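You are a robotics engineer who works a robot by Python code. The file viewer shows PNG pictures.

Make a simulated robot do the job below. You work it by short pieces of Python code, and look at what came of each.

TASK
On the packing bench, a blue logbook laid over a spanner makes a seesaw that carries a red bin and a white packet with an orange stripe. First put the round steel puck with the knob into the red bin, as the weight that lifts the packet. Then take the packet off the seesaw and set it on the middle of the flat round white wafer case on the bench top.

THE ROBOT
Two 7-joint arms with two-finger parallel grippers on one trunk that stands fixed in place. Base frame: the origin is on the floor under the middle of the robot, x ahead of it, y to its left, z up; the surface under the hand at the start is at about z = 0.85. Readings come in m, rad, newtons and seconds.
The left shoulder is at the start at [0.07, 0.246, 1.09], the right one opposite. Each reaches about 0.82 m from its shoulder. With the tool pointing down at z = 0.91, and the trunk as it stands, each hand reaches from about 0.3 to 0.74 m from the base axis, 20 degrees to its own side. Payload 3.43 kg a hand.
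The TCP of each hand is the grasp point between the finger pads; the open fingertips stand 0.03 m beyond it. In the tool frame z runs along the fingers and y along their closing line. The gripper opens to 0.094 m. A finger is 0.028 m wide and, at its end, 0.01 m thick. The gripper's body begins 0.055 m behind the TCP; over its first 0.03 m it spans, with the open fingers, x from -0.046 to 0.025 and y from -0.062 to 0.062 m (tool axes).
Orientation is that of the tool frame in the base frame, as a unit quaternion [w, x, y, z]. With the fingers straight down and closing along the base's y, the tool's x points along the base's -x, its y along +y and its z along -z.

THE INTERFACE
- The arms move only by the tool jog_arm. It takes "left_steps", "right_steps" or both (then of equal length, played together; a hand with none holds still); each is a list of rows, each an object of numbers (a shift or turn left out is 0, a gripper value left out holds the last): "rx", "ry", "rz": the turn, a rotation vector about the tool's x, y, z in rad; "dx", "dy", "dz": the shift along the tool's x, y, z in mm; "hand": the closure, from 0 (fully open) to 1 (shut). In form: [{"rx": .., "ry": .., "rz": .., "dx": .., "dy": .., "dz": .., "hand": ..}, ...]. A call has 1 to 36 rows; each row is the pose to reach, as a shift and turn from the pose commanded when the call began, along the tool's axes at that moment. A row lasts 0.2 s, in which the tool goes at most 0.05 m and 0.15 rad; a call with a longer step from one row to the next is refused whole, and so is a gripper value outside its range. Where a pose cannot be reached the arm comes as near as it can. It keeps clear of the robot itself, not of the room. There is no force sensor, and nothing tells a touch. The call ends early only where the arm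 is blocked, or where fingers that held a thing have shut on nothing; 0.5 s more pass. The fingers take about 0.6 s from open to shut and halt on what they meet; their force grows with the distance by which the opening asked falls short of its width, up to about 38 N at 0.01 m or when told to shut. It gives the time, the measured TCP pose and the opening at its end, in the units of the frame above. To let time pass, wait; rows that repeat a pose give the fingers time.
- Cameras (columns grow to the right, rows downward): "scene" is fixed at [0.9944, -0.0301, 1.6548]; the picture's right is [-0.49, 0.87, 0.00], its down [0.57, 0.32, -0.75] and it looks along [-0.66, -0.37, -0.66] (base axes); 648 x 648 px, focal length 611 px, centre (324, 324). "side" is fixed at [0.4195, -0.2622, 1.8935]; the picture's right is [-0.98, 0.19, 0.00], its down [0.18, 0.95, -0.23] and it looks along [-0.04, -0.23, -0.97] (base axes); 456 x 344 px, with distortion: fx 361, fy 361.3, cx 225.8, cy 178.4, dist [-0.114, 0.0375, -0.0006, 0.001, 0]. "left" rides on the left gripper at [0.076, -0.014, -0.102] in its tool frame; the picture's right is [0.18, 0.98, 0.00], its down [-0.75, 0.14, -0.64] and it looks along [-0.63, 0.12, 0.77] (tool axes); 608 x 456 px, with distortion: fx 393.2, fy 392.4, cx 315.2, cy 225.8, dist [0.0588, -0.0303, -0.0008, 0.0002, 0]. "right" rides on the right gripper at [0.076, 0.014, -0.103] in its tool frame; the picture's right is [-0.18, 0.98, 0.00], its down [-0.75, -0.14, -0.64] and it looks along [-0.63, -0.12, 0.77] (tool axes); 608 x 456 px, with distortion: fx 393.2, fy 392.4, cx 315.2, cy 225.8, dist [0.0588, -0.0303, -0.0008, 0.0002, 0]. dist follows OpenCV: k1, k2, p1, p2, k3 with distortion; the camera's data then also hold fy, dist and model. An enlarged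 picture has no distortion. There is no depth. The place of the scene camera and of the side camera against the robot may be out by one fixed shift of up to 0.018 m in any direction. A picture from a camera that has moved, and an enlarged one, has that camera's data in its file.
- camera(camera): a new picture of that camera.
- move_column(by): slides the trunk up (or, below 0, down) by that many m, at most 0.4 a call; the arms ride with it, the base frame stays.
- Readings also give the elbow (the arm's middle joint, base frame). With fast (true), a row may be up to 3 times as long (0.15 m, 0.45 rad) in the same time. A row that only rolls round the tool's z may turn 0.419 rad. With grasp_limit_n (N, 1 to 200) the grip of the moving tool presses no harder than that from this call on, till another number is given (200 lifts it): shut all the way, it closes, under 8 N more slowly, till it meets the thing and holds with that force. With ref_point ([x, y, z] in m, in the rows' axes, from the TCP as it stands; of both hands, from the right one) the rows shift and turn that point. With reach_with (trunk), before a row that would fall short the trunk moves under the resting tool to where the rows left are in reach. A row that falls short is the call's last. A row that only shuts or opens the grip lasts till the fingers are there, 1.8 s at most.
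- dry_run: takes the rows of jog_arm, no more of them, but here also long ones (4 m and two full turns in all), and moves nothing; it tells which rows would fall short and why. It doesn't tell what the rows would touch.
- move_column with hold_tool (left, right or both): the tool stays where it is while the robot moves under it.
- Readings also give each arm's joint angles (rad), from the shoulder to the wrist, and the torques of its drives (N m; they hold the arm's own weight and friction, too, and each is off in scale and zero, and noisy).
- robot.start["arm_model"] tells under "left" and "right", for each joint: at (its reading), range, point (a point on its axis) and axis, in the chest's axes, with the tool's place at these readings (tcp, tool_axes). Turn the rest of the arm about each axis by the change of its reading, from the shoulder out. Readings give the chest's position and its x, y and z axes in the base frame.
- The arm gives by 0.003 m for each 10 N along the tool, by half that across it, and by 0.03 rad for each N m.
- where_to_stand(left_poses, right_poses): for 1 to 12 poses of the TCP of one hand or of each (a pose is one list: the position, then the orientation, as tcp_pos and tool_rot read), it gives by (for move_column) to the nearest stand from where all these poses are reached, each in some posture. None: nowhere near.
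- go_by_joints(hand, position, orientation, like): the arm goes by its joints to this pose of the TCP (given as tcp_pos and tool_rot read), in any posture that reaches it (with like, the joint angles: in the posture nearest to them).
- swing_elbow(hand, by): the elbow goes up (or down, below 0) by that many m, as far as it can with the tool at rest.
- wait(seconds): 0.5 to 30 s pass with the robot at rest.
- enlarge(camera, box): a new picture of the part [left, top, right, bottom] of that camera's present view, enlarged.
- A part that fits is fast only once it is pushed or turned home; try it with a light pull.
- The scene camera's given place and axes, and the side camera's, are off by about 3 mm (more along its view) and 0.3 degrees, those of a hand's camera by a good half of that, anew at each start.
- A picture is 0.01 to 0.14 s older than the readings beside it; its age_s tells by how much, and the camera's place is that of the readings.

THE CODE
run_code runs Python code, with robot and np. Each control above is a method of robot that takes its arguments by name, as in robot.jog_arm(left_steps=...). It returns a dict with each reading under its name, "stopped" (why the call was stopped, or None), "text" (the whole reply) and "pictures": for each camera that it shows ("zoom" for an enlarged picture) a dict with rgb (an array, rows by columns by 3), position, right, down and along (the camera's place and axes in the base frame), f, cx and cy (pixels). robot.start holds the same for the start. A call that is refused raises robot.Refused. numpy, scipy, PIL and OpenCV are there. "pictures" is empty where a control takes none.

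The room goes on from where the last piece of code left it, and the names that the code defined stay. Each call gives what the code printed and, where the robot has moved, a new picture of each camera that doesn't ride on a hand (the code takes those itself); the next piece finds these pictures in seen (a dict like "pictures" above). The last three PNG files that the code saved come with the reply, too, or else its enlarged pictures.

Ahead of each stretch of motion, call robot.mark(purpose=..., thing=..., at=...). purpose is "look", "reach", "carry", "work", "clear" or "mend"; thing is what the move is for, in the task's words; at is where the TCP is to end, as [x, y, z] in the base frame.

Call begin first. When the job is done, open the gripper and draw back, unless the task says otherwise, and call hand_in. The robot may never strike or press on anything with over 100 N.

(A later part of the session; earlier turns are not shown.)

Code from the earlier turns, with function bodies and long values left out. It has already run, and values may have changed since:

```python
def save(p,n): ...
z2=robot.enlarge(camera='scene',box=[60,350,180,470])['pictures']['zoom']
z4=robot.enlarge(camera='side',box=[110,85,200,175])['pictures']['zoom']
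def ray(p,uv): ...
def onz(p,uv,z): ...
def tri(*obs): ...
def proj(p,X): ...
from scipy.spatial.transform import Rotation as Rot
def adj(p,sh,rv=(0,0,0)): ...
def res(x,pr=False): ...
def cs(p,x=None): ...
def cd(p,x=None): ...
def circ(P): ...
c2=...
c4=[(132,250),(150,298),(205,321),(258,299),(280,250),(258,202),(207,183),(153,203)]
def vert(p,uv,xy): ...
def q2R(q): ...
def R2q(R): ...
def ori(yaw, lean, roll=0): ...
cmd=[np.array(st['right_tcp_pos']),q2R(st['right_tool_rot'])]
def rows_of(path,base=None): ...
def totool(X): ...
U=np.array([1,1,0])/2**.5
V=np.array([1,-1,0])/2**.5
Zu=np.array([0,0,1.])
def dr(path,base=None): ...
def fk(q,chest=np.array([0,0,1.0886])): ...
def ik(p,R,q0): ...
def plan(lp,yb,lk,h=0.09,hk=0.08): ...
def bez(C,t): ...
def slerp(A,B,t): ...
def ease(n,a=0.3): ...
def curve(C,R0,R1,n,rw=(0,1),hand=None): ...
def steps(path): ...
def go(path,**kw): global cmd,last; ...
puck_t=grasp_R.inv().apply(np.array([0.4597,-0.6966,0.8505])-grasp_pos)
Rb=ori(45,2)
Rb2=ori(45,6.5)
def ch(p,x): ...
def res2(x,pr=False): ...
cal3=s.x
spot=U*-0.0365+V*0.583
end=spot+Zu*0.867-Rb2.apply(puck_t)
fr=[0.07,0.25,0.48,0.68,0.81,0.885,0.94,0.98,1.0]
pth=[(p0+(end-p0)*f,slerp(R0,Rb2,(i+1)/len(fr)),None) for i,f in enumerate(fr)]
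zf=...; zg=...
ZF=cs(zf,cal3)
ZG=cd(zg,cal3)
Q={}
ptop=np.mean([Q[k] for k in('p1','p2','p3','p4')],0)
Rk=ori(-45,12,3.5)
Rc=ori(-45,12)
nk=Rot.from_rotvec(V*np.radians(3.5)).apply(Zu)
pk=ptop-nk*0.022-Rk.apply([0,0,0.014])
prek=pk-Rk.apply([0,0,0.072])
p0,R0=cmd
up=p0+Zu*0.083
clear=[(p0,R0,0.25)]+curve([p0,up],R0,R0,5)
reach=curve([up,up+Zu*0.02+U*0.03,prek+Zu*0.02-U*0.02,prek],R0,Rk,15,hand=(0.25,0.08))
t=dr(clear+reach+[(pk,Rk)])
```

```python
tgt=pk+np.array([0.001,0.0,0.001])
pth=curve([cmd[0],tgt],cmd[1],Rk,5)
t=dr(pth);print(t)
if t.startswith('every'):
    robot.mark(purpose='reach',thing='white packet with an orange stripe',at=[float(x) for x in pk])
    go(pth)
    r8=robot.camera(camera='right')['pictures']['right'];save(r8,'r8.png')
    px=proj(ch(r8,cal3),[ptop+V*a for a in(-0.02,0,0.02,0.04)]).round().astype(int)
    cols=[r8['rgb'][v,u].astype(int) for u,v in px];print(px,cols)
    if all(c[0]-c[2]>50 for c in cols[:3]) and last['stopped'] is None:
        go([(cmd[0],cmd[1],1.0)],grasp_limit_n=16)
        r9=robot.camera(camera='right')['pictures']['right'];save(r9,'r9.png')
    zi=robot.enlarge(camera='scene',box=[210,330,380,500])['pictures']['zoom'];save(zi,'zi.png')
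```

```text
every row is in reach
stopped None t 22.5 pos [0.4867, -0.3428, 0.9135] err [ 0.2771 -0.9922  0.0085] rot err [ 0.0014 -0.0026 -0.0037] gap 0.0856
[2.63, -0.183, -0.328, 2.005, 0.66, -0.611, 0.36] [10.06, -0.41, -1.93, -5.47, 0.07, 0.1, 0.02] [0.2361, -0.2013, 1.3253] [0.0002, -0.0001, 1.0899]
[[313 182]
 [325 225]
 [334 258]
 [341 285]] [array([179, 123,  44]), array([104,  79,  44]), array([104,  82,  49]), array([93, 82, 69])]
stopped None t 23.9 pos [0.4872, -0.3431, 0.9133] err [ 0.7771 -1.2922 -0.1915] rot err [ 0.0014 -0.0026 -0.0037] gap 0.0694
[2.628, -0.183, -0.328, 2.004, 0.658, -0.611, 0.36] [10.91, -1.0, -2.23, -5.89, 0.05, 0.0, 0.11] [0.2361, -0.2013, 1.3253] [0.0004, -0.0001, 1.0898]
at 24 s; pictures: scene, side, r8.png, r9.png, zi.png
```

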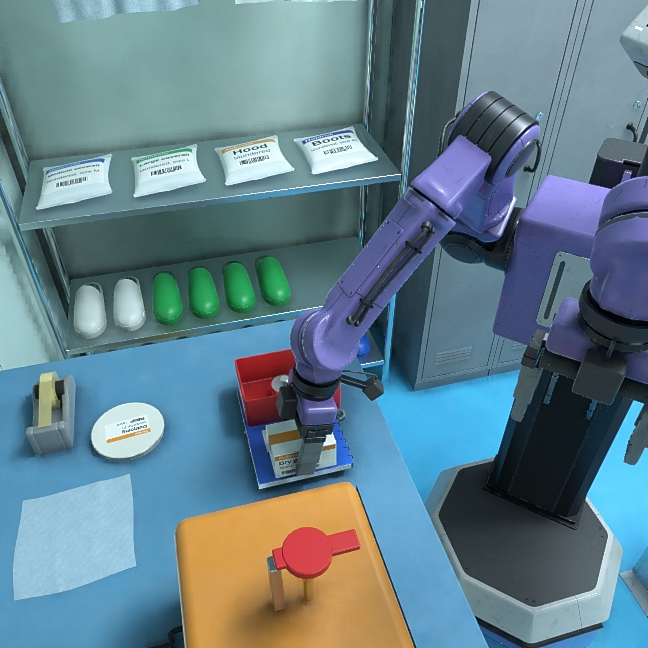

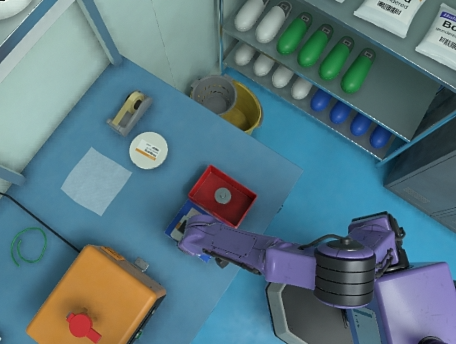

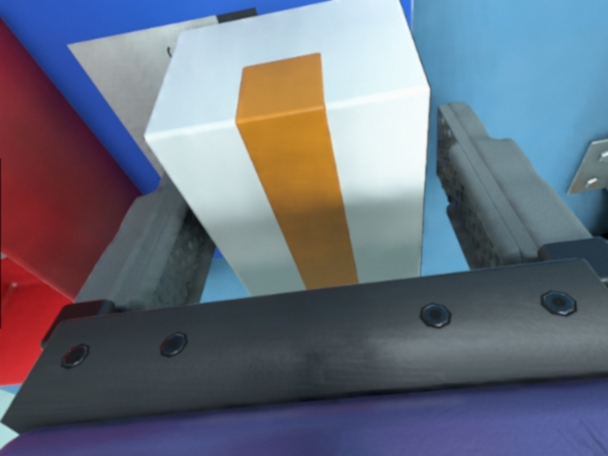

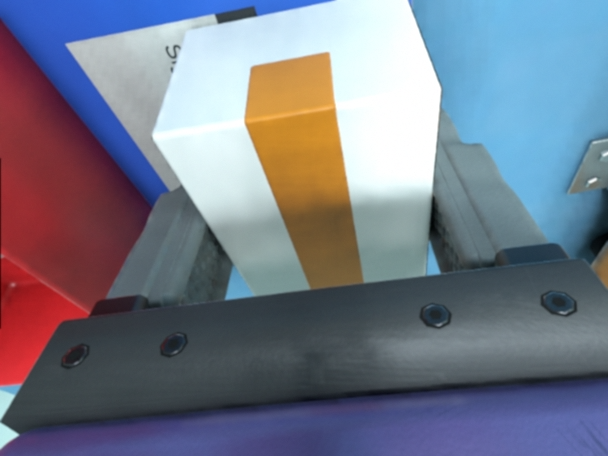

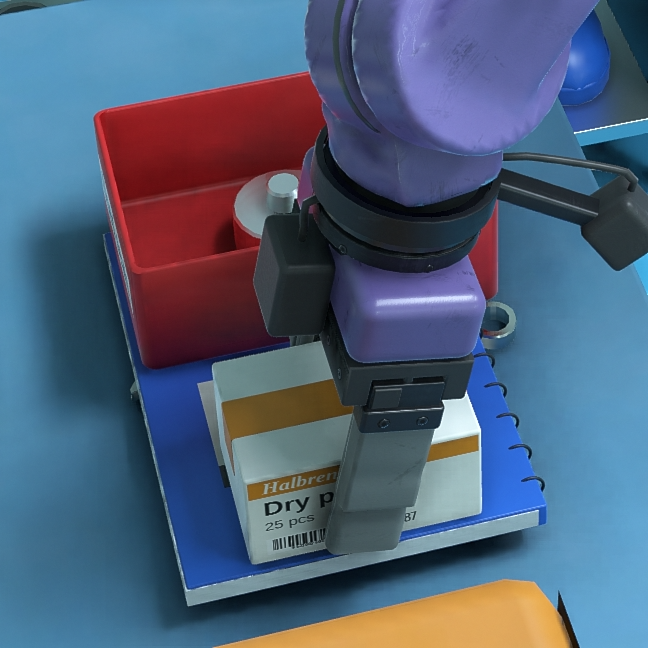

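```python
rr=robot.camera(camera='right');print(rr['text']);r10=rr['pictures']['right'];save(r10,'r10.png')
print(last['text'])
ZI=cs(zi,cal3)
for uv in [(153,135),(441,87)]:
    o,d=ray(ch(r9,cal3),uv);X=o+d*((ptop-o)@nk)/(d@nk);print(X,X@U,X@V)
# height of the packet
print(vert(ZF,(252,560),Q['p4'][:2]+U[:2]*0.003),Q['p4'])
```

```text
taken
time: 23.9
left_tcp_pos: [0.5341, -0.0002, 1.2208]
left_tool_rot: [-0.001, 0.0, 1.0, 0.0]
left_finger_gap: 0.094
left_joint angles: [2.447, -0.258, 0.581, 0.557, 0.696, -2.377, 1.442]
left_joint torques: [16.12, 4.62, -0.24, -7.5, 0.05, 0.17, -0.09]
left_elbow: [0.2641, 0.1563, 1.285]
right_tcp_pos: [0.4872, -0.3431, 0.9133]
right_tool_rot: [0.109, 0.385, 0.916, -0.011]
right_finger_gap: 0.0694
right_joint angles: [2.628, -0.183, -0.328, 2.004, 0.658, -0.611, 0.36]
right_joint torques: [10.91, -1.0, -2.23, -5.89, 0.05, 0.0, 0.11]
right_elbow: [0.2361, -0.2013, 1.3253]
right joints allow a turn about the tool's z of: [0.698, -4.887]
trunk travel left (down, up): [-0.67, 0.17]
chest position: [0.0004, -0.0001, 1.0898]
chest axes: [[1.0, 0.0, -0.0003], [0.0, 1.0, 0.0002], [0.0003, -0.0002, 1.0]]
[ 0.432  -0.3374  0.9187] 0.06686067151949276 0.544077776482648
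[ 0.4805 -0.2906  0.9228] 0.13424505387444083 0.5452422459029503
[ 0.5467 -0.3533  0.8751] [ 0.5443 -0.355   0.9233]
at 24 s; pictures: r10.png
```

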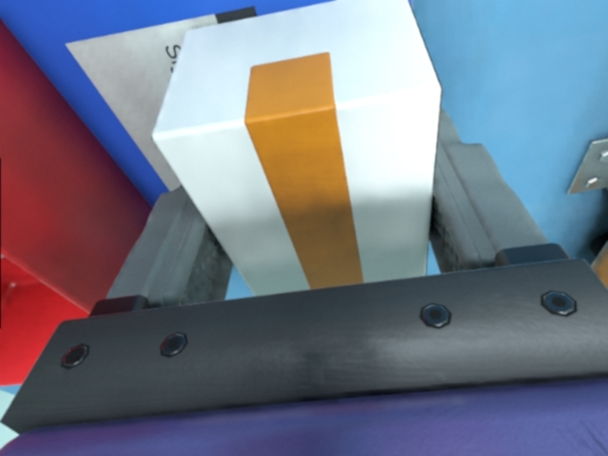

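```python
Rm=q2R(last['right_tool_rot']);pm=np.array(last['right_tcp_pos'])
bot_t=Rm.inv().apply(ptop-nk*0.049-pm);print(bot_t);bot_t[1]=0
case=np.array([0.5815,-0.6253,0.8618])
pc=case-Rc.apply(bot_t);overc=pc+Zu*0.02
p0,R0=cmd
pth=curve([p0,p0+Zu*0.075,p0+Zu*0.06+V*0.17,overc+Zu*0.055,overc],R0,Rc,14,rw=(0.1,0.8))
for p,R,_ in pth:
    b=p+R.apply(bot_t);print(round(b@U,3),round(b@V,3),round(b[2],3),'clear',round(max(b@U-0.035-0.023,b@V-0.05-0.66),3),round(max(b@U-0.055-0.023,b@V-0.025-0.66),3))
print(steps(pth));t=dr(pth+[(pc,Rc)]);print(t)
if t.startswith('every'):
    robot.mark(purpose='carry',thing='white packet with an orange stripe',at=[float(x) for x in pc])
    go(pth)
    r11=robot.camera(camera='right')['pictures']['right'];save(r11,'r11.png')
    zj=robot.enlarge(camera='scene',box=[60,350,180,470])['pictures']['zoom'];save(zj,'zj.png')
    zk=robot.enlarge(camera='side',box=[110,115,190,180])['pictures']['zoom'];save(zk,'zk.png')
```

```text
[ 0.0079 -0.0005  0.0407]
0.105 0.587 0.878 clear 0.047 0.027
0.105 0.593 0.894 clear 0.047 0.027
0.102 0.612 0.91 clear 0.044 0.024
0.097 0.64 0.921 clear 0.039 0.019
0.088 0.67 0.927 clear 0.03 0.01
0.077 0.7 0.929 clear 0.019 0.015
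0.064 0.729 0.93 clear 0.019 0.044
0.049 0.757 0.929 clear 0.047 0.072
0.031 0.784 0.926 clear 0.074 0.099
0.012 0.809 0.922 clear 0.099 0.124
-0.007 0.831 0.914 clear 0.121 0.146
-0.023 0.847 0.901 clear 0.137 0.162
-0.03 0.853 0.888 clear 0.143 0.168
-0.031 0.853 0.882 clear 0.143 0.168
(np.float64(0.03176210315129117), 0.007949984758308224)
every row is in reach
stopped None t 27.2 pos [0.5805, -0.6267, 0.9228] err [-0.5066 -1.8934 -0.4797] rot err [ 0.0005  0.0011 -0.0007] gap 0.0693
[2.082, 0.461, -0.515, 0.808, 0.578, -1.215, 0.403] [13.99, -4.84, -1.18, -7.42, 0.03, 0.13, 0.01] [0.3035, -0.387, 1.1914] [0.0005, -0.0003, 1.0899]
at 27 s; pictures: scene, side, r11.png, zj.png, zk.png
```

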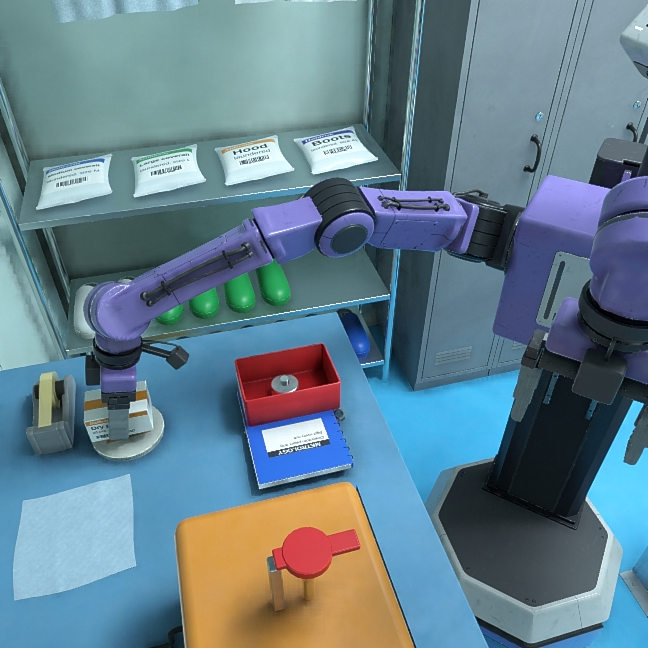

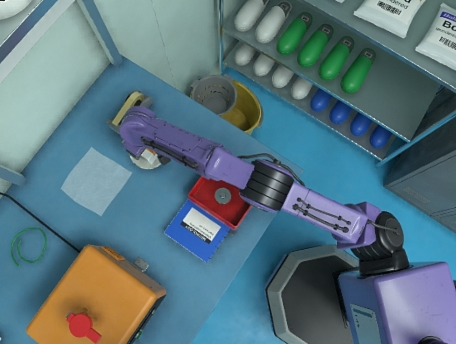

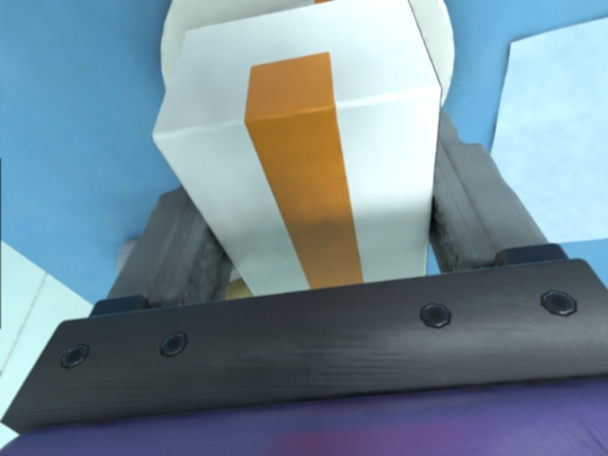

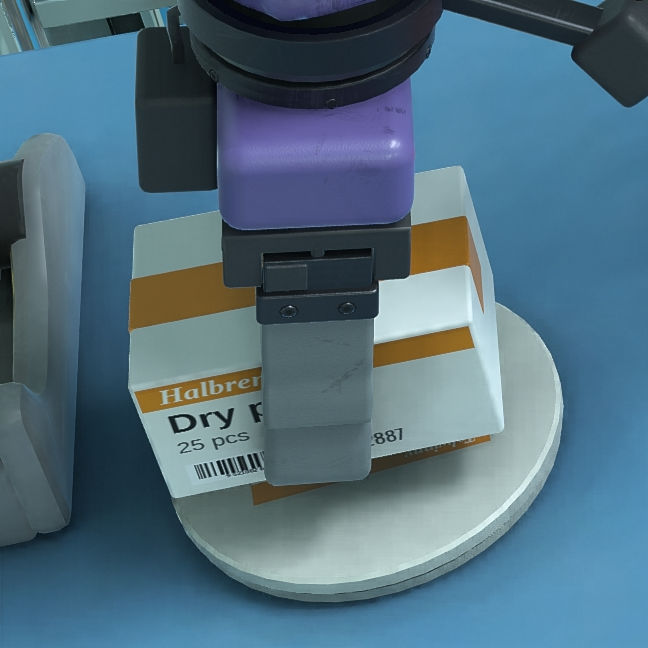

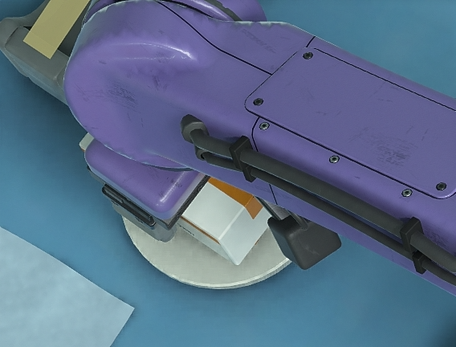

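```python
ZJ=cs(zj,cal3);ZK=cd(zk,cal3)
a=tri((ZJ,(471,318)),(ZK,(219,243)));b=tri((ZJ,(504,432)),(ZK,(237,266)));print(a,b)
zt=a[0][2]
cor=np.array([onz(ZJ,u,zt) for u in [(134,226),(461,166),(471,318),(129,385)]]);print(cor,cor.mean(0),cor@U,cor@V)
print(vert(ZJ,(174,498),cor[3][:2]),vert(ZJ,(504,432),cor[2][:2]))
print('offset',cor.mean(0)[:2]-case[:2])
```

```text
(array([ 0.5751, -0.5692,  0.9369]), [0.9, 0.9]) (array([ 0.5751, -0.5703,  0.8852]), [0.1, 0.1])
[[ 0.5974 -0.6816  0.9369]
 [ 0.5308 -0.614   0.9369]
 [ 0.5753 -0.5702  0.9369]
 [ 0.6421 -0.6372  0.9369]] [ 0.5864 -0.6258  0.9369] [-0.0595 -0.0589  0.0036  0.0034] [0.9044 0.8095 0.81   0.9046]
[ 0.6421 -0.6372  0.8858] [ 0.5752 -0.5701  0.8854]
offset [ 0.0049 -0.0005]
at 27 s; pictures: none, as the robot has not moved
```

```python
endc=cmd[0]+np.array([-0.004,0.0015,-0.023])
pth=curve([cmd[0],endc+Zu*0.008,endc],cmd[1],Rc,4)
t=dr(pth);print(t)
if t.startswith('every'):
    robot.mark(purpose='carry',thing='white packet with an orange stripe',at=[float(x) for x in endc])
    go(pth)
    r12=robot.camera(camera='right')['pictures']['right'];save(r12,'r12.png')
    zl=robot.enlarge(camera='scene',box=[60,350,180,470])['pictures']['zoom'];save(zl,'zl.png')
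```

```text
every row is in reach
stopped None t 28.5 pos [0.5784, -0.6229, 0.9003] err [1.3934 0.4066 0.0203] rot err [-0.0011 -0.0028 -0.0013] gap 0.0693
[2.046, 0.443, -0.539, 0.845, 0.618, -1.148, 0.358] [12.97, -4.9, -1.45, -6.76, 0.08, -0.06, 0.07] [0.3117, -0.3838, 1.1854] [0.0006, -0.0003, 1.091]
at 29 s; pictures: scene, side, r12.png, zl.png
```

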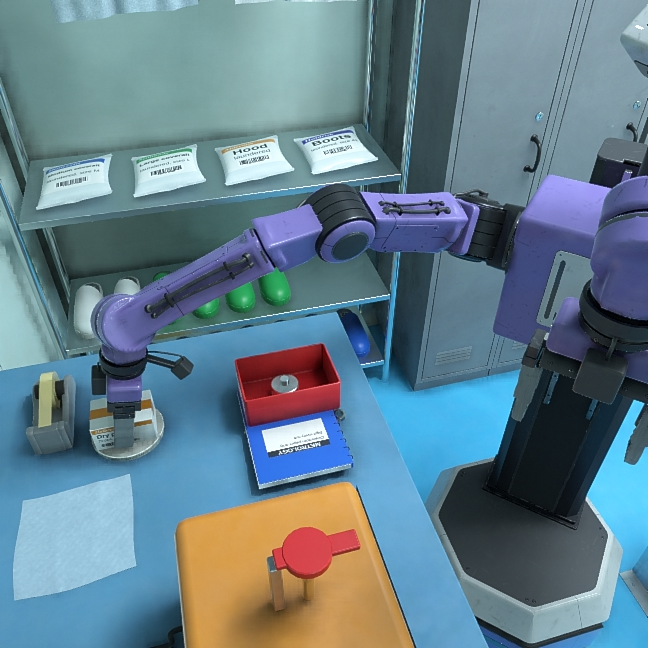

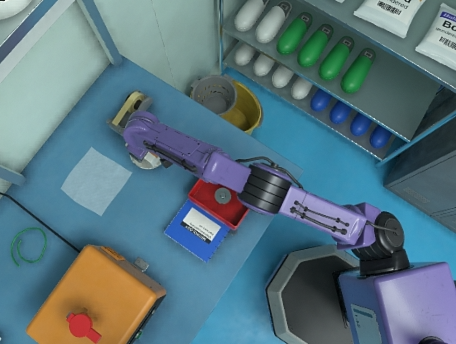

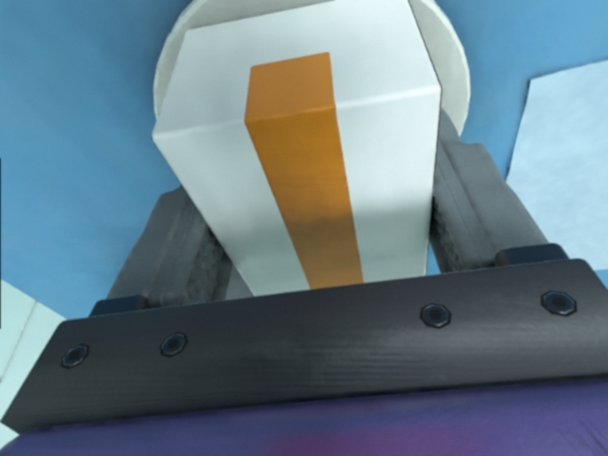

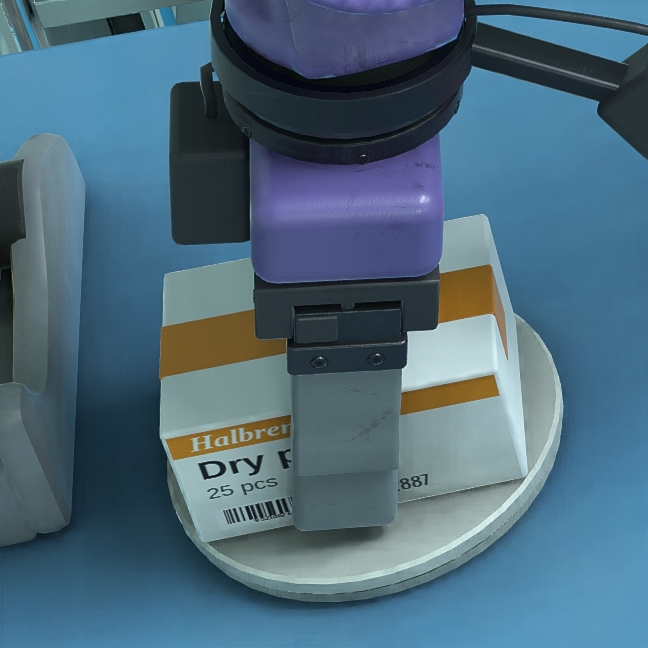

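```python
ZL=cs(zl,cal3)
cor=np.array([onz(ZL,u,0.9125) for u in [(163,273),(485,214),(497,367),(160,431)]]);o=cor.mean(0)[:2]-case[:2];print(o)
p0,R0=cmd
back=p0+Zu*0.14-V*0.07
pth=[(p0,R0,0.0)]+curve([p0,p0-R0.apply([0,0,0.09]),back],R0,R0,7)
t=dr(pth);print(t)
if t.startswith('every') and np.linalg.norm(o)<0.006:
    robot.mark(purpose='clear',thing='white packet with an orange stripe',at=[float(x) for x in back])
    go(pth)
    r13=robot.camera(camera='right')['pictures']['right'];save(r13,'r13.png')
    zm=robot.enlarge(camera='scene',box=[60,350,180,470])['pictures']['zoom'];save(zm,'zm.png')
    zn=robot.enlarge(camera='scene',box=[210,330,380,500])['pictures']['zoom'];save(zn,'zn.png')
```

```text
[ 0.0014 -0.0002]
every row is in reach
stopped None t 30.9 pos [0.5275, -0.5739, 1.0405] err [-0.0091 -0.0909  0.2203] rot err [-0.0047 -0.0013 -0.0017] gap 0.0941
[2.512, 0.232, -0.661, 1.255, 0.555, -1.23, 0.394] [11.96, -6.75, -1.63, -7.02, 0.07, -0.06, 0.12] [0.2545, -0.3301, 1.3001] [0.0008, -0.0005, 1.091]
at 31 s; pictures: scene, side, r13.png, zm.png, zn.png
```

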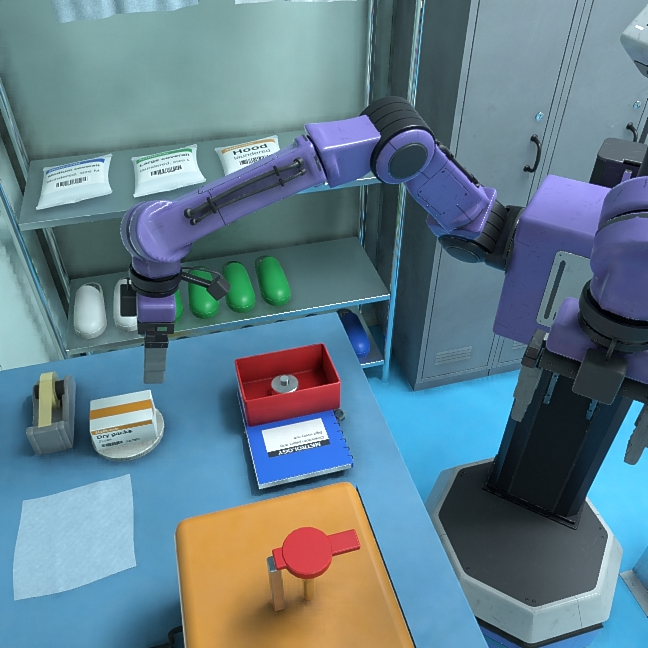

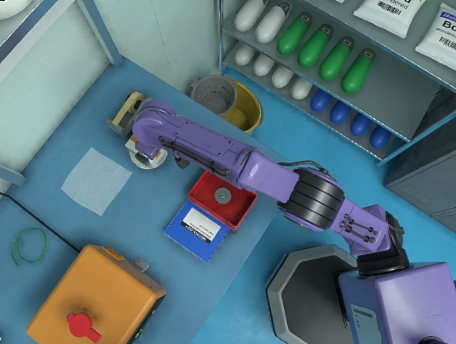

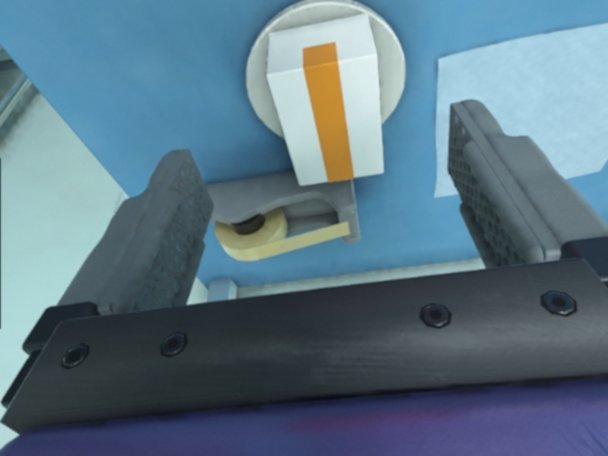

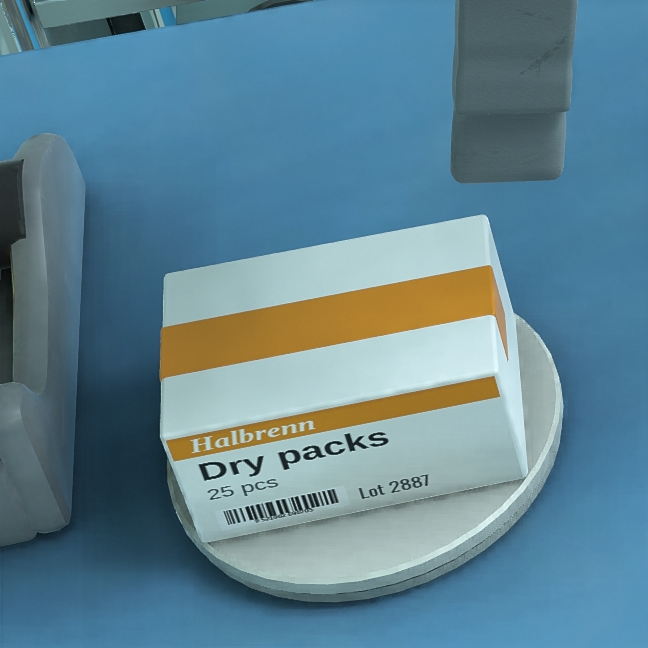

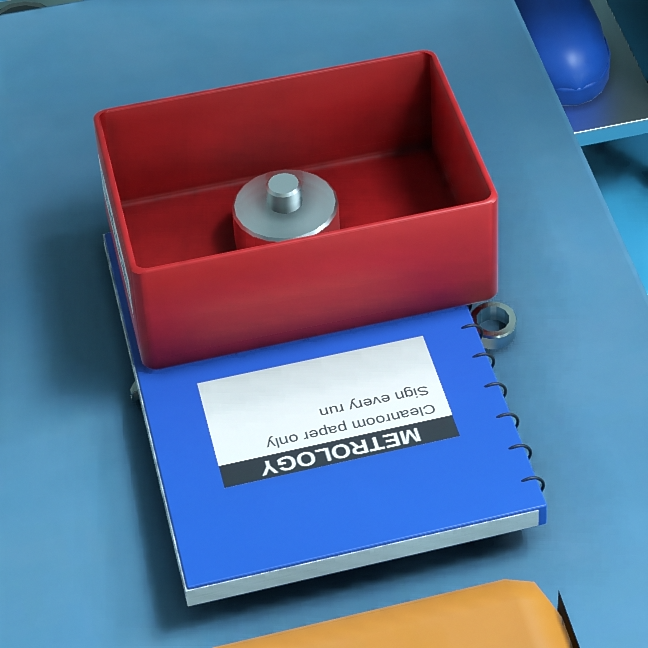

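Request:
hand_in()

```text
Handed in.
```

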